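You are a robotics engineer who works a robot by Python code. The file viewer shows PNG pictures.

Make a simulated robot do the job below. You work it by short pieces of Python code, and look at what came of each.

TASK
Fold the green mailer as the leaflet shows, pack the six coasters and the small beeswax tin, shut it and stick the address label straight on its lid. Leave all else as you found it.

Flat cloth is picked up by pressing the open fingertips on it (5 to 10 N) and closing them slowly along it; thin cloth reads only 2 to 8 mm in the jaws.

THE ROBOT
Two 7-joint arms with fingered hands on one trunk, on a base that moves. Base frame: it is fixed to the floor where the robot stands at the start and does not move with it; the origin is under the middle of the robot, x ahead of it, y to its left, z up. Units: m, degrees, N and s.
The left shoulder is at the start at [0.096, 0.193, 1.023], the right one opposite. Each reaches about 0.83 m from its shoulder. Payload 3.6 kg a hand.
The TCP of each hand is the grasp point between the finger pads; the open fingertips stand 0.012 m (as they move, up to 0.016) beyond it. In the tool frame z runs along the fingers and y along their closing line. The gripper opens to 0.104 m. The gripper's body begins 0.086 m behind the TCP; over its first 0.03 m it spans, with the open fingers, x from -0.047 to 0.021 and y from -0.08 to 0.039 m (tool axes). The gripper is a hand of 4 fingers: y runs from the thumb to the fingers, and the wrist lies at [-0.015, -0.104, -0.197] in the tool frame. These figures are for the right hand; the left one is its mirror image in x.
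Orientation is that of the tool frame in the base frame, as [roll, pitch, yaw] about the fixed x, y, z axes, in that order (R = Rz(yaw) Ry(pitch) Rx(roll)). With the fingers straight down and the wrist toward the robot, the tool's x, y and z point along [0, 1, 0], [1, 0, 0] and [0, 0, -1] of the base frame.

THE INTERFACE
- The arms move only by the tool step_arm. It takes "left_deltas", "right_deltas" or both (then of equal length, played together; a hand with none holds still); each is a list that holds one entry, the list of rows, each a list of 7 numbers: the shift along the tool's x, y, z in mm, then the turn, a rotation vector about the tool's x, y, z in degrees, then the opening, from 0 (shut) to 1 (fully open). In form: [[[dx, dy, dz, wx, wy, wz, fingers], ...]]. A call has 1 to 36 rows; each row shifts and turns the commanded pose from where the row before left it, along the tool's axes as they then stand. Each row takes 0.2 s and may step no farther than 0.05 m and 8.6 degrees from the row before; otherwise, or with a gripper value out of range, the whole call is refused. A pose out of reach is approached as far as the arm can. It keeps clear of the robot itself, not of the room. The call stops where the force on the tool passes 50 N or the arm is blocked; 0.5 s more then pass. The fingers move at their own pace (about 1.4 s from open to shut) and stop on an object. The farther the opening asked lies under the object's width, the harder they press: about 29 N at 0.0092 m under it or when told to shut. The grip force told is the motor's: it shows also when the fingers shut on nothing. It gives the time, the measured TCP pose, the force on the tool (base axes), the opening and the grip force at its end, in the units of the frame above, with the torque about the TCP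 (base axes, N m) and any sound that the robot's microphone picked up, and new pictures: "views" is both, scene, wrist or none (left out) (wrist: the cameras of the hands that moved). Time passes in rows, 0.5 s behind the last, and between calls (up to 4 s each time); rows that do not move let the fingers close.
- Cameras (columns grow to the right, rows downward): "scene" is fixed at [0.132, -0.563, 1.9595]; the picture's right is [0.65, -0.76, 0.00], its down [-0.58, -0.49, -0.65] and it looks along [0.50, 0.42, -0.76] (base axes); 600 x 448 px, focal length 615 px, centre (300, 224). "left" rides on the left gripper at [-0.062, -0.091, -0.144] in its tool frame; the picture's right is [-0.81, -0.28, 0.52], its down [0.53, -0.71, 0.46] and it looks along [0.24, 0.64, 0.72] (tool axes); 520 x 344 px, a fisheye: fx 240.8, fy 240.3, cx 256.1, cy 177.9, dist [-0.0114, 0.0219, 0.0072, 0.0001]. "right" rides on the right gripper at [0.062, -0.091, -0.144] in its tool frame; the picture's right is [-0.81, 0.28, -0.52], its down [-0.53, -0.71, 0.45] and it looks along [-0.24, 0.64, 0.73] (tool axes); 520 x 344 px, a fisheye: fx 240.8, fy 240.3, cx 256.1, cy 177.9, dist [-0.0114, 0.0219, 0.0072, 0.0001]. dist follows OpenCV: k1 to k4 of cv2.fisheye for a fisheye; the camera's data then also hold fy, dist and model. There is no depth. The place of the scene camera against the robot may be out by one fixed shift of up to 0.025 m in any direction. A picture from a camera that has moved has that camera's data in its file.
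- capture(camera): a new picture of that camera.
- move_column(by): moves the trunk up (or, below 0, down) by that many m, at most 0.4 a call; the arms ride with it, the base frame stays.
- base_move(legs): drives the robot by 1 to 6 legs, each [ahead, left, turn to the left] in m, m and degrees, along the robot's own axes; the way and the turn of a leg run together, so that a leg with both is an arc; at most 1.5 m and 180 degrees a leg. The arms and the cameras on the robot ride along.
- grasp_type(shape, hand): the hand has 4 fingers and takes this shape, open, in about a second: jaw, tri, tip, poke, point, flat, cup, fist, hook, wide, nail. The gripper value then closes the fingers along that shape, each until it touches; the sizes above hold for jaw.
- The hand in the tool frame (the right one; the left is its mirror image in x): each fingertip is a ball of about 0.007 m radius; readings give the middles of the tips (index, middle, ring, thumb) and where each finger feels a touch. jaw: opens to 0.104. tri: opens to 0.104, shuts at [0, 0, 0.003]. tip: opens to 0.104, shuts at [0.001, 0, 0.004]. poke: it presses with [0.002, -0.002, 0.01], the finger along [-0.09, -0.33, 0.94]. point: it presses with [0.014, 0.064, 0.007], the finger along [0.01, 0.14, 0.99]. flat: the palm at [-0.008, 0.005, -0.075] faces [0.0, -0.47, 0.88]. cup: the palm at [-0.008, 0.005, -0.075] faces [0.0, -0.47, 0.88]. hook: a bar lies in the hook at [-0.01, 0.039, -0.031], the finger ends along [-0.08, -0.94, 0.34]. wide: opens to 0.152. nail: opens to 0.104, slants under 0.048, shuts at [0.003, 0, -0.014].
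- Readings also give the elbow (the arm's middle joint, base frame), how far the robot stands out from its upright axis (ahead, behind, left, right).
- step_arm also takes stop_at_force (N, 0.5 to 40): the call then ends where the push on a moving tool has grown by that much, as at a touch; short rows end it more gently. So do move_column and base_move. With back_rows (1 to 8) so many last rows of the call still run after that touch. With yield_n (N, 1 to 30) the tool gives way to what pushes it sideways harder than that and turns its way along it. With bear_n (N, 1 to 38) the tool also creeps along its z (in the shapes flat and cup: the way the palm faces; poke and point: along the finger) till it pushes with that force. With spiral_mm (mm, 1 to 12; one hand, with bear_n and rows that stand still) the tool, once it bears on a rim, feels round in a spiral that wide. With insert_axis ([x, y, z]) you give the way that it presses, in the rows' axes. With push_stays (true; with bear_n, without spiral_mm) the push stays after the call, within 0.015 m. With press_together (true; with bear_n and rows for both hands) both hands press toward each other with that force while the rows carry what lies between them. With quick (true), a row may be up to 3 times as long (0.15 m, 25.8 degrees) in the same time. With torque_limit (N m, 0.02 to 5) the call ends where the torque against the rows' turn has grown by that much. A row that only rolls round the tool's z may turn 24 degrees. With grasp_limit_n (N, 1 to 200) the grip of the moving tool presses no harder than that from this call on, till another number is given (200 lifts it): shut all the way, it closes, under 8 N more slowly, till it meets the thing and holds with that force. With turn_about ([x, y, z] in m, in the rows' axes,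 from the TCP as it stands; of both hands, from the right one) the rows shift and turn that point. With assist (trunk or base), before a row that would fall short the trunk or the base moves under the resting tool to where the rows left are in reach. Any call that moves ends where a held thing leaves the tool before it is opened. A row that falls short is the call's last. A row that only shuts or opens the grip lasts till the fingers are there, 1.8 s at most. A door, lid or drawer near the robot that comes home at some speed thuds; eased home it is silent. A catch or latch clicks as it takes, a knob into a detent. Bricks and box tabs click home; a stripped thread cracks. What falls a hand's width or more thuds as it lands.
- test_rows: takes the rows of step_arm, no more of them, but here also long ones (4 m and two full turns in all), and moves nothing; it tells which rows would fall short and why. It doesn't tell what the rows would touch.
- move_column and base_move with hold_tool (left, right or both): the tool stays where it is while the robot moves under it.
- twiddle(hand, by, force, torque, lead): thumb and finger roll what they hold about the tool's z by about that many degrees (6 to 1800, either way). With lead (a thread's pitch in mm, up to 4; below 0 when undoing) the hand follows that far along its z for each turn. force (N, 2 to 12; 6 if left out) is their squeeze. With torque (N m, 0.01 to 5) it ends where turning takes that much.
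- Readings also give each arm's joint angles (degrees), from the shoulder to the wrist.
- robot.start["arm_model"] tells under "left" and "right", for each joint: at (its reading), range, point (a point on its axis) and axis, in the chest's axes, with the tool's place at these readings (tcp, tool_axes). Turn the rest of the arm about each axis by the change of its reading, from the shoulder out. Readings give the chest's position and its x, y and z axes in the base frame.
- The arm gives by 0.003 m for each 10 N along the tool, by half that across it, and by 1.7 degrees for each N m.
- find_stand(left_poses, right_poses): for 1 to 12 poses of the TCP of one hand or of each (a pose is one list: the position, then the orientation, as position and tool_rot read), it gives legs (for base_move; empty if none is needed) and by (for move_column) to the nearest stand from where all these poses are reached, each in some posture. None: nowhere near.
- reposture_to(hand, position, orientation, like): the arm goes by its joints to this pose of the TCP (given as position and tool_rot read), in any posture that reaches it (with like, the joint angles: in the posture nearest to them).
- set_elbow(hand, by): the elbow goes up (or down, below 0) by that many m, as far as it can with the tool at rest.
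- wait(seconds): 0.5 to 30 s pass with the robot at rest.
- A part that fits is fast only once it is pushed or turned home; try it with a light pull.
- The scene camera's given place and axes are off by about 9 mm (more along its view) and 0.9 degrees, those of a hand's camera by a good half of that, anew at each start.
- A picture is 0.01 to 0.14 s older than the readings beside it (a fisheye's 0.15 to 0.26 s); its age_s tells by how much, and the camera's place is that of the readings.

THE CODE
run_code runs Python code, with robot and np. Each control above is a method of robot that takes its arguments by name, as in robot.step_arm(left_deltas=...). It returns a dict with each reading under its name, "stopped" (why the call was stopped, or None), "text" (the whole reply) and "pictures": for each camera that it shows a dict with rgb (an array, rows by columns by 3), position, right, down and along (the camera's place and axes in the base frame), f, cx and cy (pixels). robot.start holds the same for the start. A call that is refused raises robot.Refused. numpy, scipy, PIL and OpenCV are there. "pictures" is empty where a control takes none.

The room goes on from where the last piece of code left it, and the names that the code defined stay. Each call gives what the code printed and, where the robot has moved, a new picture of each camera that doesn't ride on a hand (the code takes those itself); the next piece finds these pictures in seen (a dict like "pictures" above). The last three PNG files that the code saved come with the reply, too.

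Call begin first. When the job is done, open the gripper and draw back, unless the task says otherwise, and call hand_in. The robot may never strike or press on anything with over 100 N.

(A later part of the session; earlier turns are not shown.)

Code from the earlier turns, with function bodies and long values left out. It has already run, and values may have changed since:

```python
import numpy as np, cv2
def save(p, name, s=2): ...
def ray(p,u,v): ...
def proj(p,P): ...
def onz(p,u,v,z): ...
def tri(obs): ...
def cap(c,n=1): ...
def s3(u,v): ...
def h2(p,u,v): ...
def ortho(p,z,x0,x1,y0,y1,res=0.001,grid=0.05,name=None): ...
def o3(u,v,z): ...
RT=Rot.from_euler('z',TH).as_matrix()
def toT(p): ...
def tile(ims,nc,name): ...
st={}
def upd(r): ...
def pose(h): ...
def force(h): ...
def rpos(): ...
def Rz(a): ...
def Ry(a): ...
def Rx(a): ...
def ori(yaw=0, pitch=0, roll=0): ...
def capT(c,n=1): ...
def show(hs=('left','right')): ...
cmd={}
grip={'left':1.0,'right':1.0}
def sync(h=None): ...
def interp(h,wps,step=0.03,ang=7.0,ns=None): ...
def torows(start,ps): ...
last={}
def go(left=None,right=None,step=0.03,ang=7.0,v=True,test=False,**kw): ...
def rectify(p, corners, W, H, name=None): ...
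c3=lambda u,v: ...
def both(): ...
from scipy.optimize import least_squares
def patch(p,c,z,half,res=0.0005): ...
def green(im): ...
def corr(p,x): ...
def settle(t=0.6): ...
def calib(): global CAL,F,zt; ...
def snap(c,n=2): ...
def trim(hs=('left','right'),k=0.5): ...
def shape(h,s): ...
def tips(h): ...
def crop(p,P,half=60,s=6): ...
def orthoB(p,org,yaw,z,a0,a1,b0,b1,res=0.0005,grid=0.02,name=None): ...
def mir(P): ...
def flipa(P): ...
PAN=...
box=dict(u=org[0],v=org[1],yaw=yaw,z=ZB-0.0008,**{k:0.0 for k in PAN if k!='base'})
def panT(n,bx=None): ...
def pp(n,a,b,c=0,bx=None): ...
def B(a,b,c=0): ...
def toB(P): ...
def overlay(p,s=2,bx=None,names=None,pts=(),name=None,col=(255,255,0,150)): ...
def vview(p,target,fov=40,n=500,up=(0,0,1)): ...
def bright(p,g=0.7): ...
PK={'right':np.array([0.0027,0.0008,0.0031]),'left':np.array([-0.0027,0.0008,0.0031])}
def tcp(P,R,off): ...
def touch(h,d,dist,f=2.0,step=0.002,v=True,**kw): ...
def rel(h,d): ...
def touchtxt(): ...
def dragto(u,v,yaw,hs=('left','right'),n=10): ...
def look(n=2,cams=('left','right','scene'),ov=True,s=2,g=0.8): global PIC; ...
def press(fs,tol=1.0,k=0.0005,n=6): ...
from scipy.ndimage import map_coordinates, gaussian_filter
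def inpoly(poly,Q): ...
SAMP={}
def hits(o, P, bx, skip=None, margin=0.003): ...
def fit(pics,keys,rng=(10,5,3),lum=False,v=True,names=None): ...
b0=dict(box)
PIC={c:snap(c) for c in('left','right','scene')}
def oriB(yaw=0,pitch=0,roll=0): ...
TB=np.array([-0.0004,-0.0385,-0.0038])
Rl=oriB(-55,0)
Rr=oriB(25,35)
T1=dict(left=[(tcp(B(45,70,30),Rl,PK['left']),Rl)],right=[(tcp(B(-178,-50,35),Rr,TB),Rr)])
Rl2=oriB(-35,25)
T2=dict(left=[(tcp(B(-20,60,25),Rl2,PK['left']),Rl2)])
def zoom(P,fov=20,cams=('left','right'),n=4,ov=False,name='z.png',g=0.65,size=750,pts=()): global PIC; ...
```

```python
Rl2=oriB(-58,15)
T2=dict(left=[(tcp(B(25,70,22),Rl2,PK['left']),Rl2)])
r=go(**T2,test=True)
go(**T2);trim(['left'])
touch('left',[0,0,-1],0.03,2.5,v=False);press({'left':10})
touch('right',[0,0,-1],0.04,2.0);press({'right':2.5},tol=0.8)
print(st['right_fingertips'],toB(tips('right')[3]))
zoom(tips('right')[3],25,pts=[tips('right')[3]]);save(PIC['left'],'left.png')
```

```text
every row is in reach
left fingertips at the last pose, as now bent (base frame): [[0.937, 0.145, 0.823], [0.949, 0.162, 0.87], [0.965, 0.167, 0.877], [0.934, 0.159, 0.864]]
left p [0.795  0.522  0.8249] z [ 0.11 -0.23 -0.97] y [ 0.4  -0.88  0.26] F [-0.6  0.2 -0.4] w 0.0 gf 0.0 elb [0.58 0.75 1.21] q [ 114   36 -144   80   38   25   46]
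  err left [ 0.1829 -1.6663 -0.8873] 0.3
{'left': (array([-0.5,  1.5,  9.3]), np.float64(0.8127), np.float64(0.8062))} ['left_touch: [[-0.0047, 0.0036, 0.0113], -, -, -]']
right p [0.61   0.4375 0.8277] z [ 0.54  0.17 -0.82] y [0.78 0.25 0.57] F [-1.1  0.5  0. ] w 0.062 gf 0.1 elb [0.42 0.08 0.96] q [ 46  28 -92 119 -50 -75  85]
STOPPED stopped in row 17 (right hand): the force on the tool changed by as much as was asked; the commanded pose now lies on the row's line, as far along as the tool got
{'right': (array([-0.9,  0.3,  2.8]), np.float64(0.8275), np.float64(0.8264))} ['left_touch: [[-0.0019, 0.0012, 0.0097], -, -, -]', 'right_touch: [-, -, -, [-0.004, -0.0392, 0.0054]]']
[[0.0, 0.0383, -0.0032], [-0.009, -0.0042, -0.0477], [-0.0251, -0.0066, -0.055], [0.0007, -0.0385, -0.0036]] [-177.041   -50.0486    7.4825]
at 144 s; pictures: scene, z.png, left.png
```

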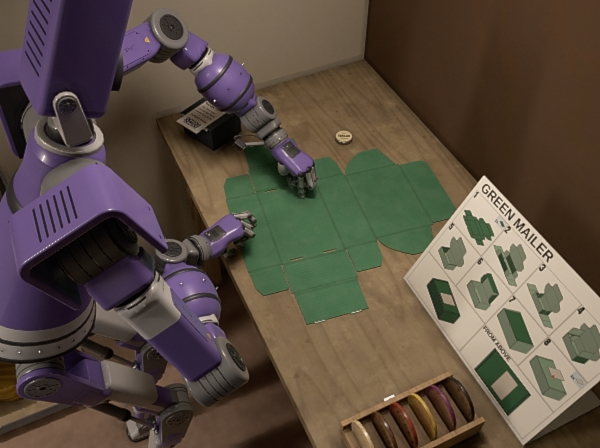

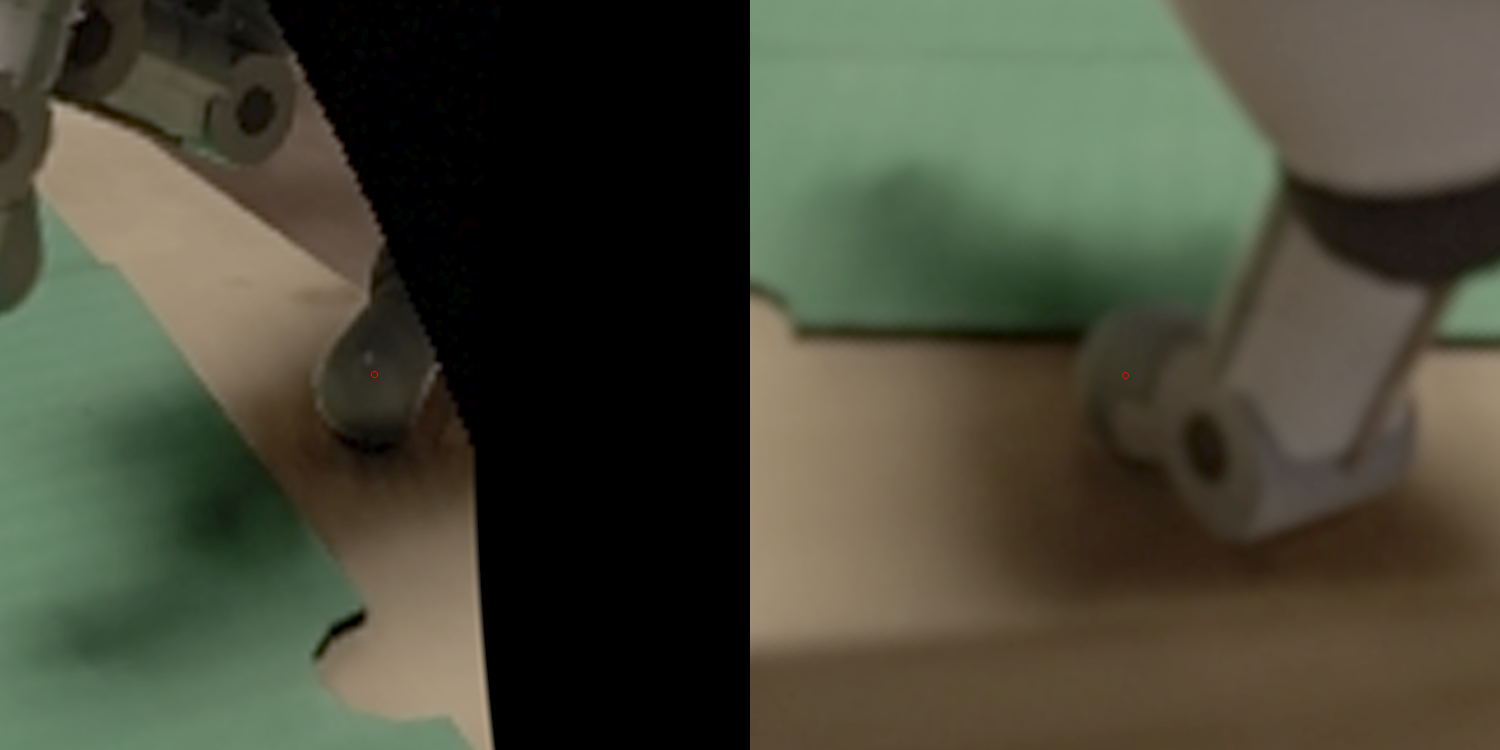

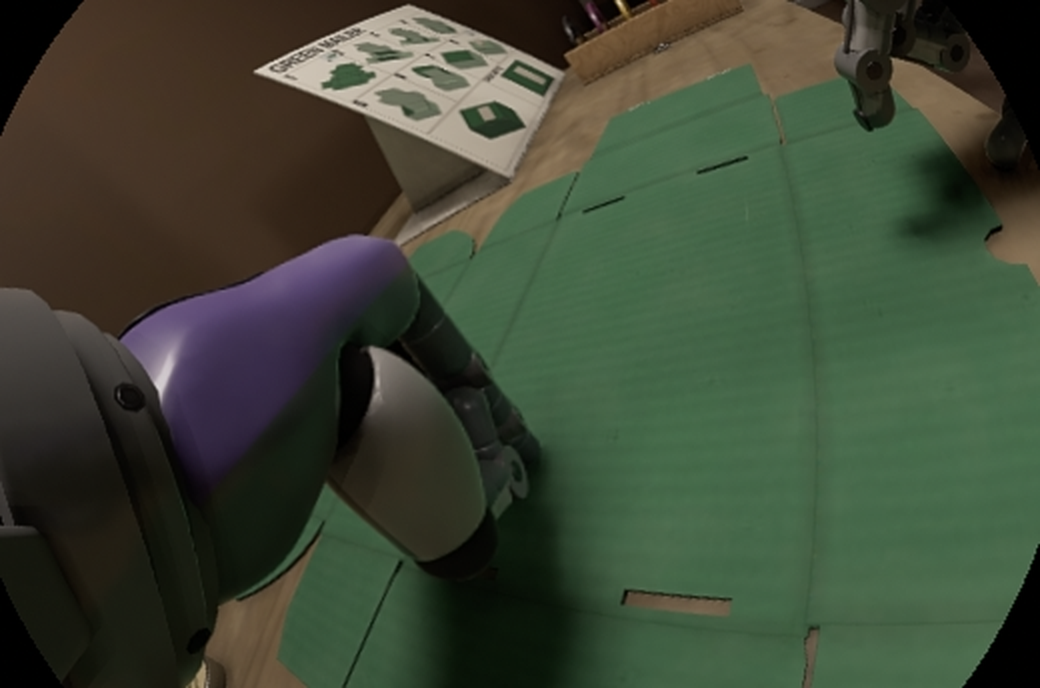

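```python
def dB(a,b,c): return Rz(box['yaw'])@np.array([a,b,c])/1000
def fB(h): return (force(h)@Rz(box['yaw'])).round(1)
def hold3(w): return w+[(None,None,None,3)]
ims=[]
go(right=rel('right',dB(11,0,0)),step=0.003,v=False)
for i in range(6):
    go(right=hold3(rel('right',dB(2,0,0))),v=False)
    print(toB(tips('right')[3]).round(1),fB('right'),touchtxt()[-1])
    a=snap('left',2);ims.append(overlay(bright(vview(a,B(-160,-50,8),18,500),0.65),1,names=[]))
    if fB('right')[0]<-4.5: break
tile(ims,3,'z.png');
```

```text
[-166.   -51.4    6.1] [-0.4 -0.3  2.5] right_touch: [-, -, -, [-0.0036, -0.0396, 0.0051]]
[-163.8  -51.9    7.3] [-1.3 -0.7  2.9] right_touch: [-, -, -, [-0.0041, -0.0398, 0.0051]]
[-160.7  -51.7    5.2] [-2.6 -0.9  4. ] right_touch: [-, -, -, [-0.0046, -0.0388, 0.0055]]
[-160.1  -51.2    7.2] [-1.4 -0.2  3.3] right_touch: [-, -, -, [-0.003, -0.0391, 0.0048]]
[-156.1  -50.9    6.2] [-0.7 -1.5  2. ] right_touch: [-, -, -, [-0.0037, -0.0391, 0.0048]]
[-154.2  -50.3    5.6] [-1.1 -0.8  2. ] right_touch: [-, -, -, [-0.0038, -0.0397, 0.0045]]
at 151 s; pictures: scene, z.png
```

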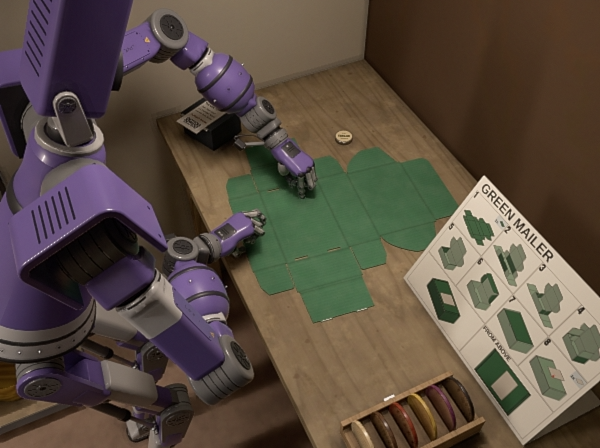

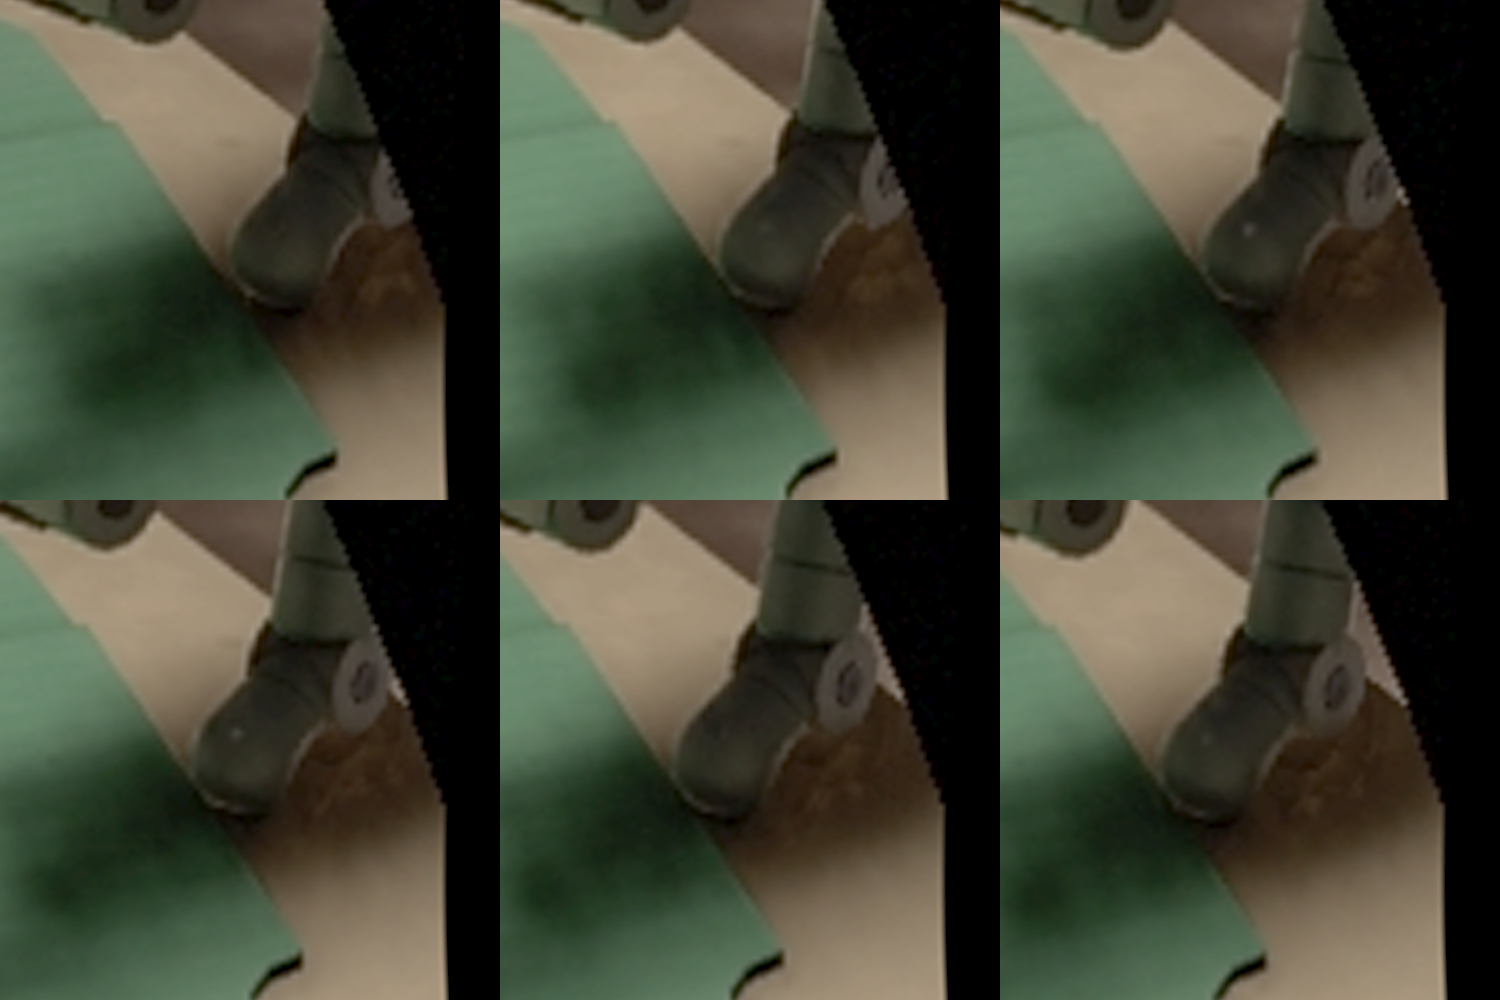

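```python
go(right=rel('right',dB(9,0,0)),step=0.002)
go(right=rel('right',dB(-15,0,6)),v=False)
settle();PIC={c:snap(c) for c in('left','right','scene')}
box.update(yaw=-0.5,u=box['u']+0.008,v=box['v']-0.004)
fit(PIC,['u','v','yaw'],rng=(14,6,3))
print(toB(tips('left')[0]),toB(tips('right')[3]))
look(cams=('scene',));
```

```text
right p [0.6395 0.4342 0.8263] z [ 0.54  0.17 -0.82] y [0.79 0.25 0.57] F [-1.6  0.2  1.4] w 0.0621 gf 0.0 elb [0.44 0.07 0.96] q [ 48  29 -90 117 -46 -72  86]
  err right [-2.2243  0.8787 -0.15  ] 0.2
fit {'u': 0.7745, 'v': 0.4546, 'yaw': -5.0} n 212 med 0.32 {}
[13.9258 66.8275  8.8464] [-177.1784  -45.4199   11.2407]
at 154 s; pictures: scene, scene.png
```

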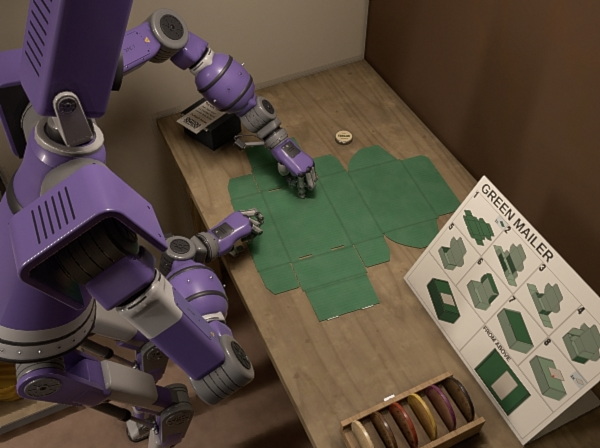

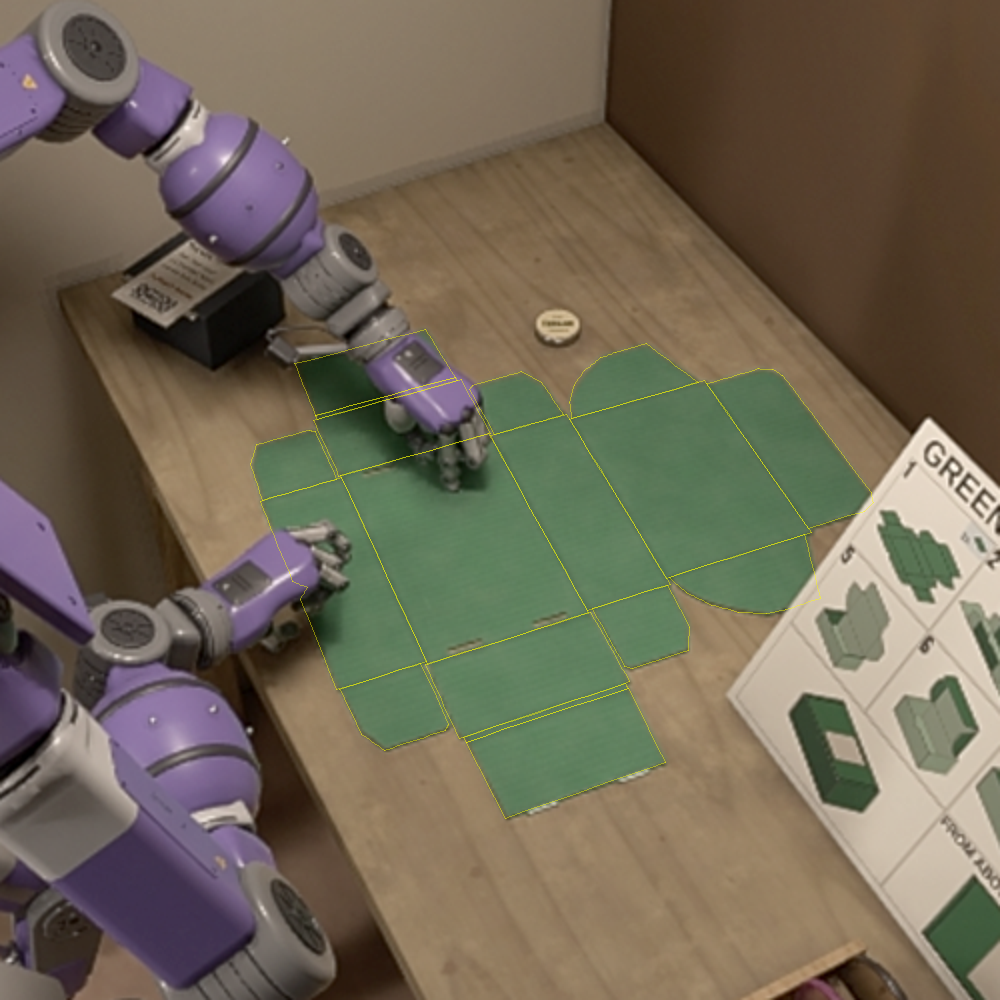

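```python
settle(1.0);show();print(touchtxt()); print(st['text'])
```

```text
left p [0.7939 0.5235 0.8131] z [ 0.11 -0.24 -0.96] y [ 0.4  -0.88  0.26] F [-0.3  0.5  0.3] w 0.0 gf 0.0 elb [0.57 0.76 1.18] q [ 108   39 -134   78   22   23   57]
right p [0.6267 0.4347 0.8316] z [ 0.54  0.17 -0.82] y [0.78 0.25 0.57] F [0.1 0.4 0.1] w 0.0624 gf 0.0 elb [0.43 0.07 0.96] q [ 47  29 -91 119 -47 -74  85]
['left_touch: [[-0.0036, 0.0028, 0.0095], -, -, -]']
time: 155.3
left_position: [0.9395, 0.1471, 0.8131]
left_tool_rot: [164.7, -0.1, 0.2]
left_wrist_force: [-0.1, 0.6, 0.3]
left_mean force: [0.19, 0.2, 0.54]
left_ft_torque: [-0.01, 0.0, 0.04]
left_gripper_width: 0.0
left_finger_force: 0.0
left_shape: poke
left_fingertips: [[-0.0016, 0.003, 0.0037], [0.0086, -0.0043, -0.0476], [0.0254, -0.007, -0.0554], [-0.0059, -0.003, -0.0405]]
left_touch: [[-0.002, 0.0016, 0.0094], -, -, -]
left_joint angles: [107.9, 38.9, -134.4, 77.6, 21.7, 22.8, 56.6]
left_elbow: [0.8354, 0.4598, 1.1821]
right_position: [0.7505, 0.1357, 0.8316]
right_tool_rot: [145.2, 0.1, 83.1]
right_wrist_force: [0.3, 0.3, 0.1]
right_mean force: [0.11, -0.2, 0.24]
right_ft_torque: [-0.01, 0.03, 0.0]
right_gripper_width: 0.0624
right_finger_force: 0.0
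right_shape: nail
right_fingertips: [[0.0, 0.0383, -0.0032], [-0.009, -0.0042, -0.0477], [-0.0251, -0.0066, -0.055], [0.0003, -0.0391, -0.0036]]
right_joint angles: [47.3, 29.0, -91.2, 118.8, -47.2, -74.0, 85.2]
right_elbow: [0.4258, -0.1119, 0.9644]
trunk travel left (down, up): [-0.454, 0.083]
robot x, y, heading: [0.3968, 0.2484, -24.4]
stands out: [0.582, 0.26, 0.449, 0.376]
chest position: [0.4326, 0.2318, 1.2326]
chest axes: [[0.8395, -0.3817, -0.3866], [0.4139, 0.9103, 0.0], [0.3519, -0.16, 0.9223]]
at 155 s; pictures: scene
```

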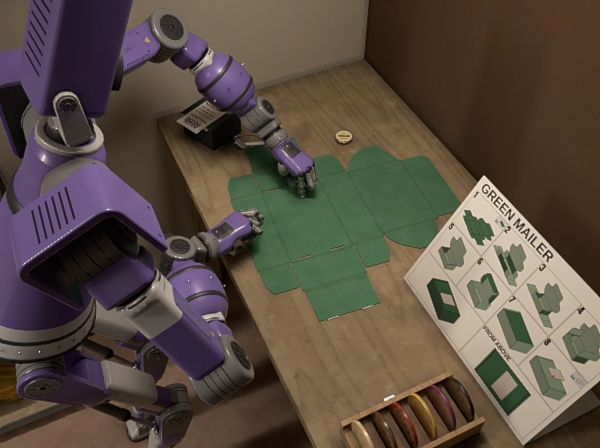

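```python
sync()
def bear(h,f,n=4,stay=True,v=True):
    r=upd(robot.step_arm(views='none',bear_n=f,push_stays=stay,**{h+'_deltas':[[[0,0,0,0,0,0,grip[h]]]*n]}));last['r']=r;sync(h)
    if v: print('bear',h,fB(h),r['stopped'],toB(pose(h)[0]).round(1))
go(left=rel('left',[0,0,0.012]),v=False)
Rl2=oriB(-58,5)
go(left=[(tcp(B(30,10,20),Rl2,PK['left']),Rl2)]);trim(['left'])
go(left=rel('left',[0,0,-0.008]),v=False)
bear('left',15)
Rr=oriB(20,35)
go(right=[(tcp(B(-172,-22,12),Rr,TB),Rr)],v=False)
touch('right',[0,0,-1],0.02,2.0,v=False);press({'right':3},tol=0.8)
show()
ims=[]
go(right=rel('right',dB(7,0,0)),step=0.003,v=False)
for i in range(6):
    go(right=hold3(rel('right',dB(2,0,0))),v=False)
    print(toB(tips('right')[3]).round(1),fB('right'),fB('left'),touchtxt()[-1])
    a=snap('right',2);ims.append(overlay(bright(vview(a,B(-160,-22,8),22,500),0.65),1,names=[]))
    if fB('right')[0]<-7: break
tile(ims,3,'z.png');
```

```text
left p [0.8097 0.464  0.8213] z [ 0.04 -0.08 -1.  ] y [ 0.45 -0.89  0.09] F [ 0.2 -0.5  0.2] w 0.0 gf 0.1 elb [0.61 0.69 1.22] q [ 117   23 -145   78   24   13   72]
  err left [ 2.5434 -0.0736 -2.7185] 0.3
bear left [ 0.8 -0.7 14.5] None [33.6 11.3 11.5]
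{'right': (array([-0.1, -0.6,  2.2]), np.float64(0.827), np.float64(0.827))} ['left_touch: [[-0.0051, 0.0034, 0.0117], -, -, -]', 'right_touch: [-, -, -, [-0.004, -0.0386, 0.0058]]']
left p [0.8084 0.4628 0.8135] z [ 0.04 -0.09 -1.  ] y [ 0.45 -0.89  0.1 ] F [-2.8  2.2 16.4] w 0.0 gf 0.0 elb [0.61 0.69 1.21] q [ 115   23 -144   77   24   13   71]
right p [0.6331 0.4579 0.827 ] z [ 0.55  0.14 -0.82] y [0.79 0.21 0.57] F [-0.1 -0.6  2.2] w 0.0625 gf 0.0 elb [0.43 0.1  0.95] q [ 46  23 -90 114 -48 -76  84]
STOPPED stopped in row 5 (right hand): the force on the tool changed by as much as was asked; the commanded pose now lies on the row's line, as far along as the tool got
[-165.4  -20.4    5.8] [-1.5  0.2  4.5] [-3.8  2.1 16.3] right_touch: [-, -, -, [-0.0039, -0.0385, 0.0047]]
[-165.5  -19.5    7. ] [-2.5  1.2  4.4] [-3.9  2.8 16.3] right_touch: [-, -, -, [-0.0026, -0.0388, 0.0062]]
[-163.2  -21.3    5.7] [-4.4  0.9  4.2] [-3.7  2.4 15.9] right_touch: [-, -, -, [-0.0029, -0.0397, 0.0051]]
[-162.3  -19.9    6.4] [-6.3 -1.5  3.9] [-2.2  2.3 15.5] right_touch: [-, -, -, [-0.0039, -0.0402, 0.0051]]
[-159.5  -21.9    6.9] [-8.8 -2.1  5.7] [ 2.5  0.7 15.1] right_touch: [-, -, -, [-0.0025, -0.0399, 0.0055]]
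at 168 s; pictures: scene, z.png
```

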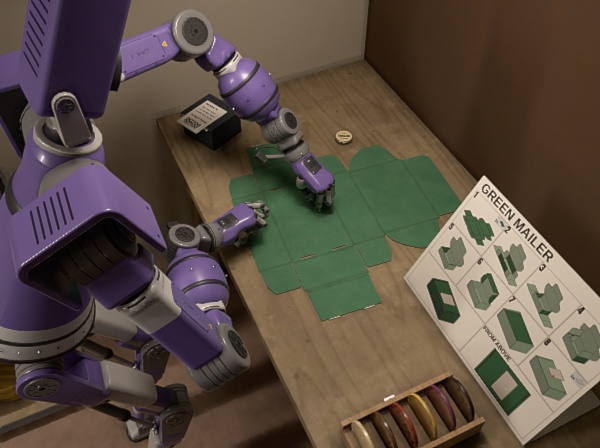

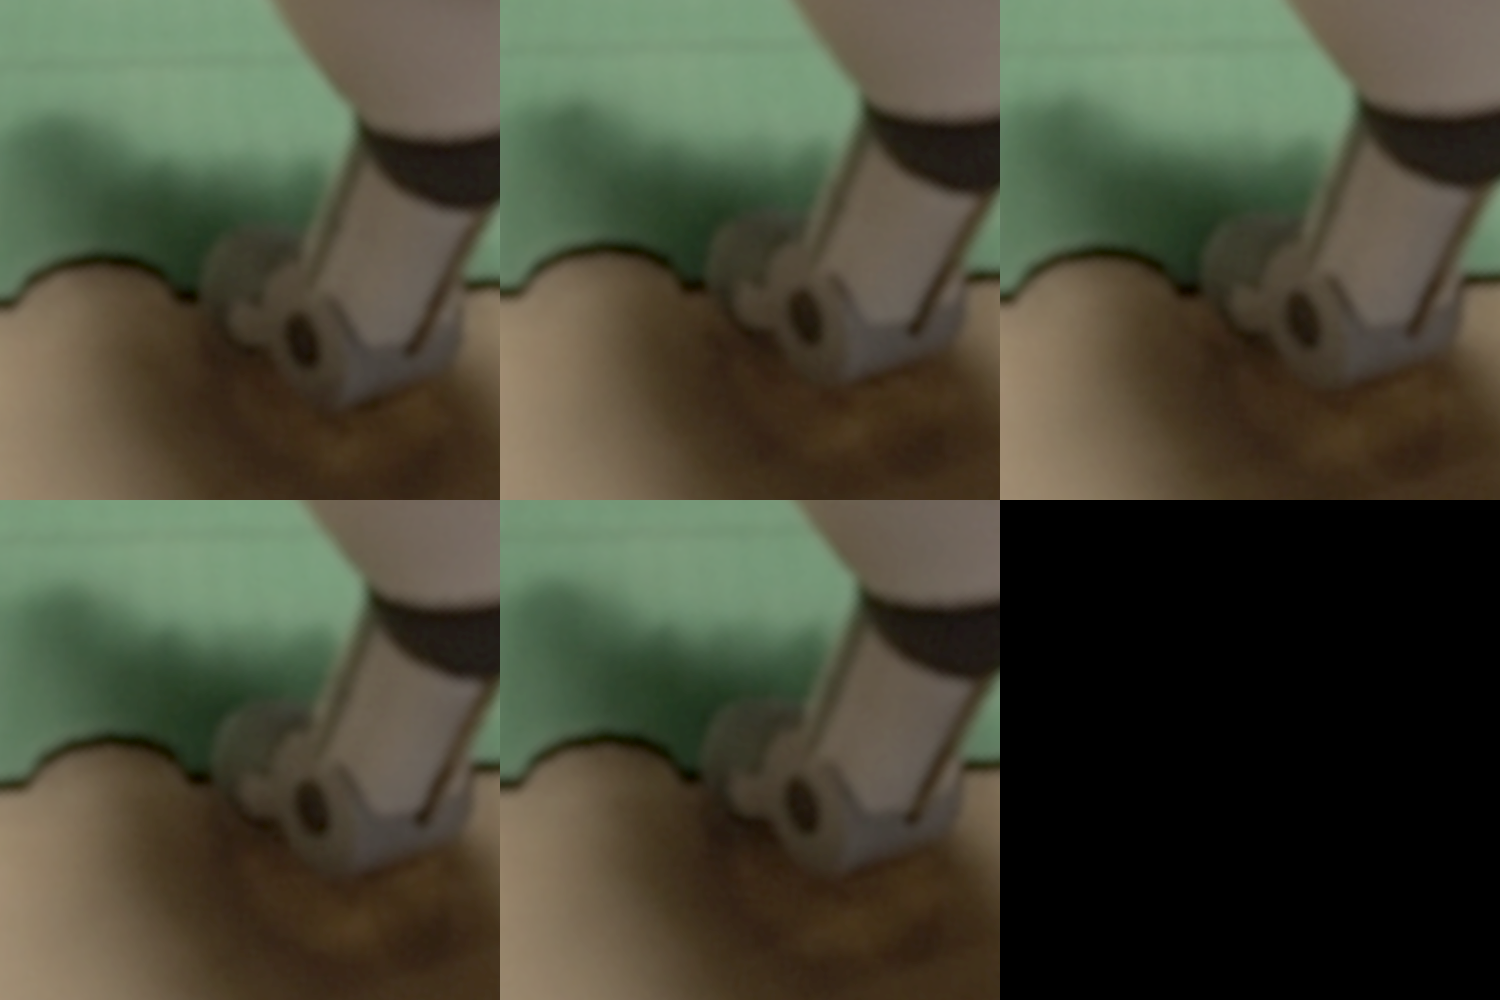

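```python
p0=cmd['right'][0].copy()+dB(-1,0,0)
ims=[]
for ang_ in [2,4,7,10,14,20]:
    t=np.radians(ang_)
    go(right=hold3([(p0+dB(81*(1-np.cos(t)),0,81*np.sin(t)),None,None,2)]),v=False)
    print(ang_,toB(tips('right')[3]).round(1),fB('right'),fB('left'),touchtxt()[-1])
    a=snap('right',2);ims.append(overlay(bright(vview(a,B(-160,-10,8),35,500),0.65),1,names=['F'],col=(255,255,0,90)))
    if 'right_touch' not in touchtxt()[-1]: break
tile(ims,3,'z.png');save(bright(snap('left')),'left.png')
```

```text
2 [-158.9  -22.2    7.7] [-5.8  0.2  0.1] [ 3.7 -0.9 14. ] right_touch: [-, -, -, [-0.0028, -0.0406, 0.0051]]
4 [-161.1  -21.3   10.4] [-7.2 -0.1 -0.3] [ 4.1 -1.9 13.3] right_touch: [-, -, -, [-0.0025, -0.0402, 0.005]]
7 [-159.   -20.    13.6] [-8.  -0.7 -0.4] [ 3.1 -1.9 14.5] right_touch: [-, -, -, [-0.0045, -0.0402, 0.0042]]
10 [-158.   -21.4   18.3] [-7.2 -1.3 -1.1] [ 4.7 -0.9 15. ] right_touch: [-, -, -, [-0.0042, -0.0395, 0.0048]]
14 [-157.8  -21.2   24.2] [-7.9 -2.1 -0.4] [ 4.4 -2.2 14.6] right_touch: [-, -, -, [-0.003, -0.0395, 0.0043]]
20 [-151.1  -22.7   33.2] [0.2 0.2 0.5] [ 3.3 -2.4 15.8] left_touch: [[-0.0038, 0.0069, 0.0118], -, -, -]
at 175 s; pictures: scene, z.png, left.png
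```

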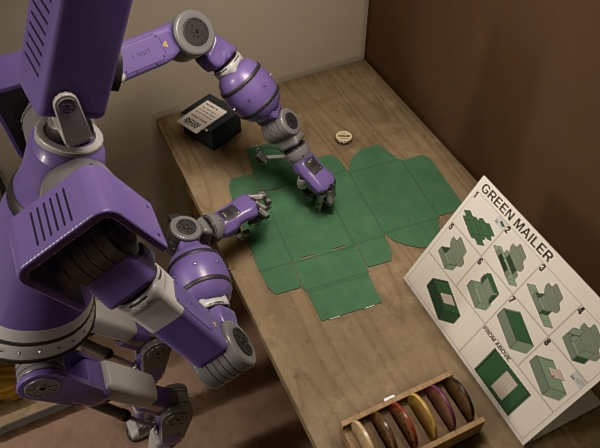

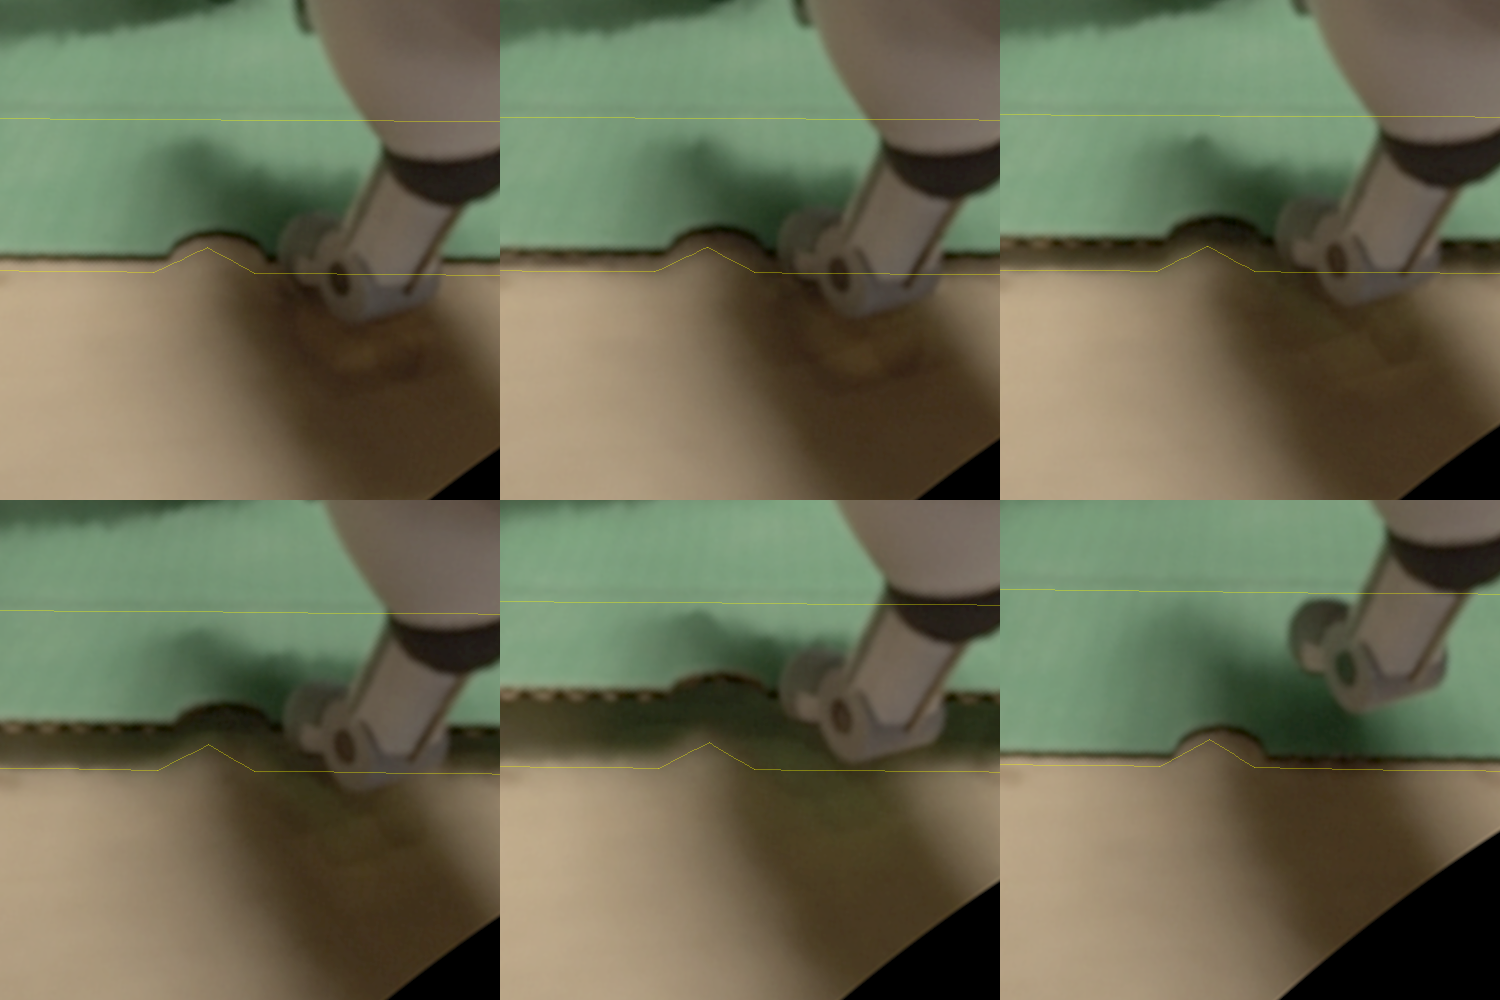

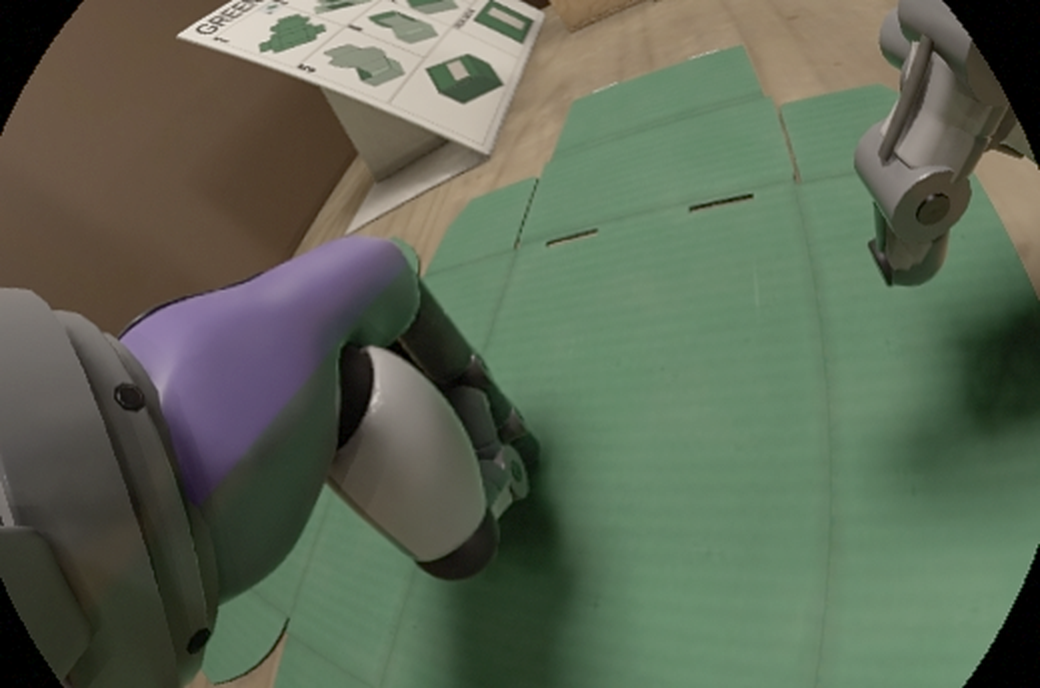

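```python
go(right=[(cmd['right'][0]+dB(-25,0,5),None,0.42)],v=False);go(right=[(None,None,0.42)],v=False)
TB2=np.array(st['right_fingertips'][3]);print(st['right_fingertips'])
settle();PIC={c:snap(c) for c in('left','right','scene')};fit(PIC,['u','v','yaw'],rng=(6,3))
Rr=oriB(15,5)
T1=dict(right=[(tcp(B(-174,-25,22),Rr,TB2),Rr)])
go(**T1,test=True);go(**T1);trim(['right'])
touch('right',[0,0,-1],0.025,2.0,v=False);press({'right':3},tol=0.8)
print(toB(tips('right')[3]).round(1))
ims=[]
go(right=rel('right',dB(6,0,0)),step=0.003,v=False)
for i in range(9):
    go(right=hold3(rel('right',dB(2,0,0))),v=False)
    print(toB(tips('right')[3]).round(1),fB('right'),fB('left'),touchtxt()[-1])
    a=snap('right',2);ims.append(overlay(bright(vview(a,B(-160,-22,8),22,500),0.65),1,names=[]))
    if fB('right')[0]<-7: break
tile(ims[-6:],3,'z.png');
```

```text
[[0.001, 0.0289, -0.0137], [-0.009, -0.0034, -0.047], [-0.0251, -0.0066, -0.055], [0.001, -0.0298, -0.0154]]
fit {'u': 0.779, 'v': 0.4544, 'yaw': -5.0} n 224 med 0.38 {}
every row is in reach
right fingertips at the last pose, as now bent (base frame): [[0.79, 0.139, 0.826], [0.753, 0.138, 0.856], [0.745, 0.124, 0.863], [0.733, 0.154, 0.821]]
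right p [0.632  0.4477 0.8096] z [ 0.08  0.02 -1.  ] y [0.98 0.17 0.09] F [ 0.4 -0.6  0.7] w 0.0435 gf 0.0 elb [0.46 0.13 0.95] q [ 50  18 -75 115  -8 -88  68]
  err right [-2.1961 -1.2261 -0.6558] 0.4
{'right': (array([-0. ,  1. ,  3.7]), np.float64(0.7948), np.float64(0.794))} ['left_touch: [[-0.0045, 0.0074, 0.0108], -, -, -]', 'right_touch: [-, -, -, [-0.0023, -0.0337, -0.0076]]']
[-173.7  -25.6    5.9]
[-166.4  -25.9    7.3] [-2.  -1.7  4.2] [ 2.7 -1.5 15.4] right_touch: [-, -, -, [-0.0024, -0.0313, -0.0063]]
[-163.9  -25.7    7.6] [-2.4 -0.3  5.2] [ 3.  -1.4 15.4] right_touch: [-, -, -, [-0.0017, -0.0321, -0.0067]]
[-164.1  -26.3    6.7] [-6.3 -2.5  5. ] [ 3.1 -1.1 14.8] right_touch: [-, -, -, [-0.0023, -0.0298, -0.007]]
[-164.1  -26.     6.6] [-9.9 -3.4  6.2] [ 3.5 -0.7 13.9] right_touch: [-, -, -, [-0.002, -0.0281, -0.0069]]
at 187 s; pictures: scene, z.png
```

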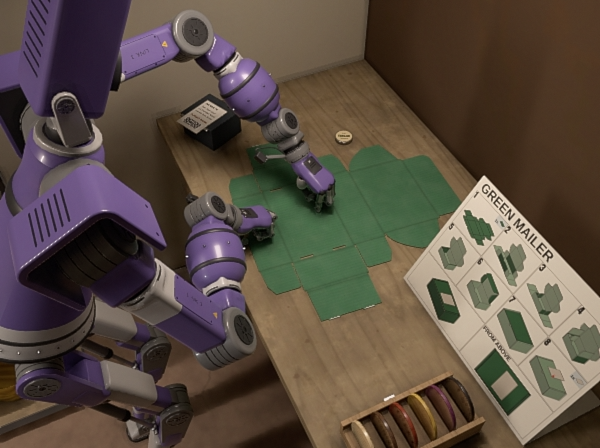

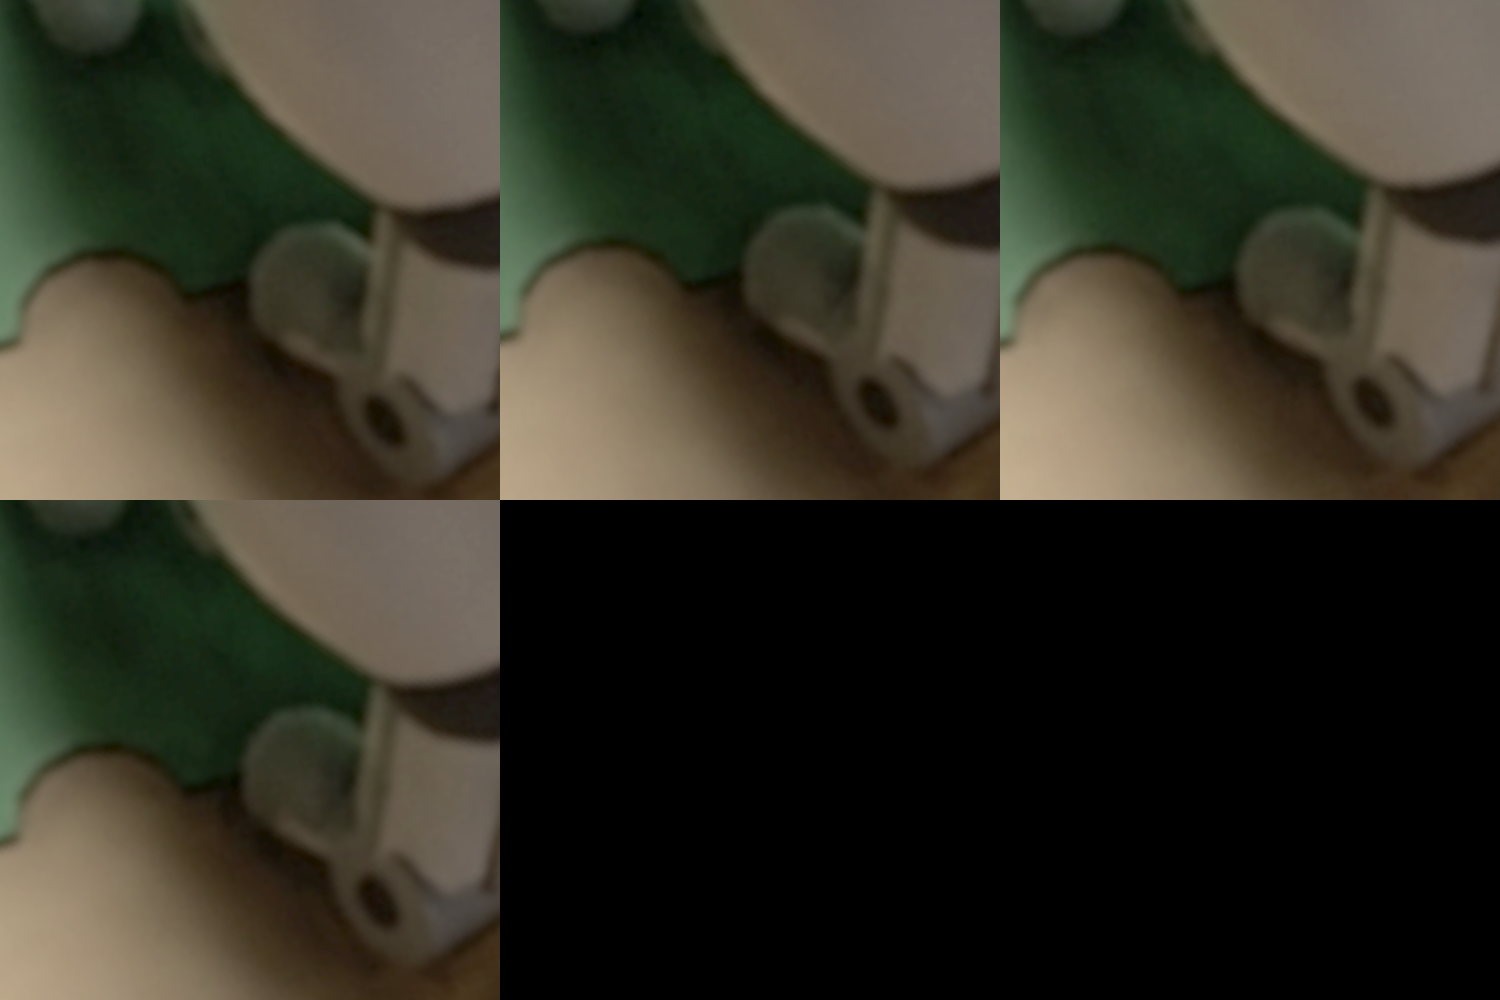

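```python
p0=cmd['right'][0].copy()+dB(0,0,0)
ims=[]
for ang_ in [2,4,7,10,13,16,19,22,26]:
    t=np.radians(ang_)
    go(right=hold3([(p0+dB(80*(1-np.cos(t)),0,80*np.sin(t)),None,None,2)]),v=False)
    f=RT.T@np.array(st['right_mean force'])@Rz(box['yaw'])
    print(ang_,toB(tips('right')[3]).round(1),f.round(1),'tang',round(-f[0]*np.sin(t)-f[2]*np.cos(t),1),fB('left'),touchtxt()[-1])
    a=snap('right',2);ims.append(overlay(bright(vview(a,B(-160,-10,8),35,500),0.65),1,names=['F'],col=(255,255,0,90)))
    if 'right_touch' not in touchtxt()[-1]: break
tile(ims[-6:],3,'z.png');
```

```text
2 [-164.1  -24.8    7.6] [-9.1 -1.4  0.4] tang -0.0 [ 3.4 -1.4 14.5] right_touch: [-, -, -, [-0.0026, -0.0248, -0.0059]]
4 [-163.7  -26.    10.1] [-8.8 -0.3 -0.7] tang 1.3 [ 3.4 -0.6 14.2] right_touch: [-, -, -, [-0.0022, -0.0233, -0.0073]]
7 [-162.   -25.6   14.5] [-5.5 -0.4 -0.8] tang 1.5 [ 2.4 -0.2 16.1] right_touch: [-, -, -, [-0.0017, -0.0251, -0.0072]]
10 [-161.7  -26.7   18.6] [-4.6  0.4 -1.4] tang 2.2 [ 1.9 -0.1 16.3] right_touch: [-, -, -, [-0.0019, -0.0245, -0.0072]]
13 [-161.6  -25.9   20.8] [-5.6 -0.7 -1.3] tang 2.5 [ 2.1  1.  16.7] right_touch: [-, -, -, [-0.0011, -0.0257, -0.0064]]
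16 [-157.1  -24.5   26.8] [-0.4 -0.  -0.2] tang 0.3 [ 2.1  1.  17.3] left_touch: [[-0.0032, 0.0085, 0.0104], -, -, -]
at 195 s; pictures: scene, z.png
```

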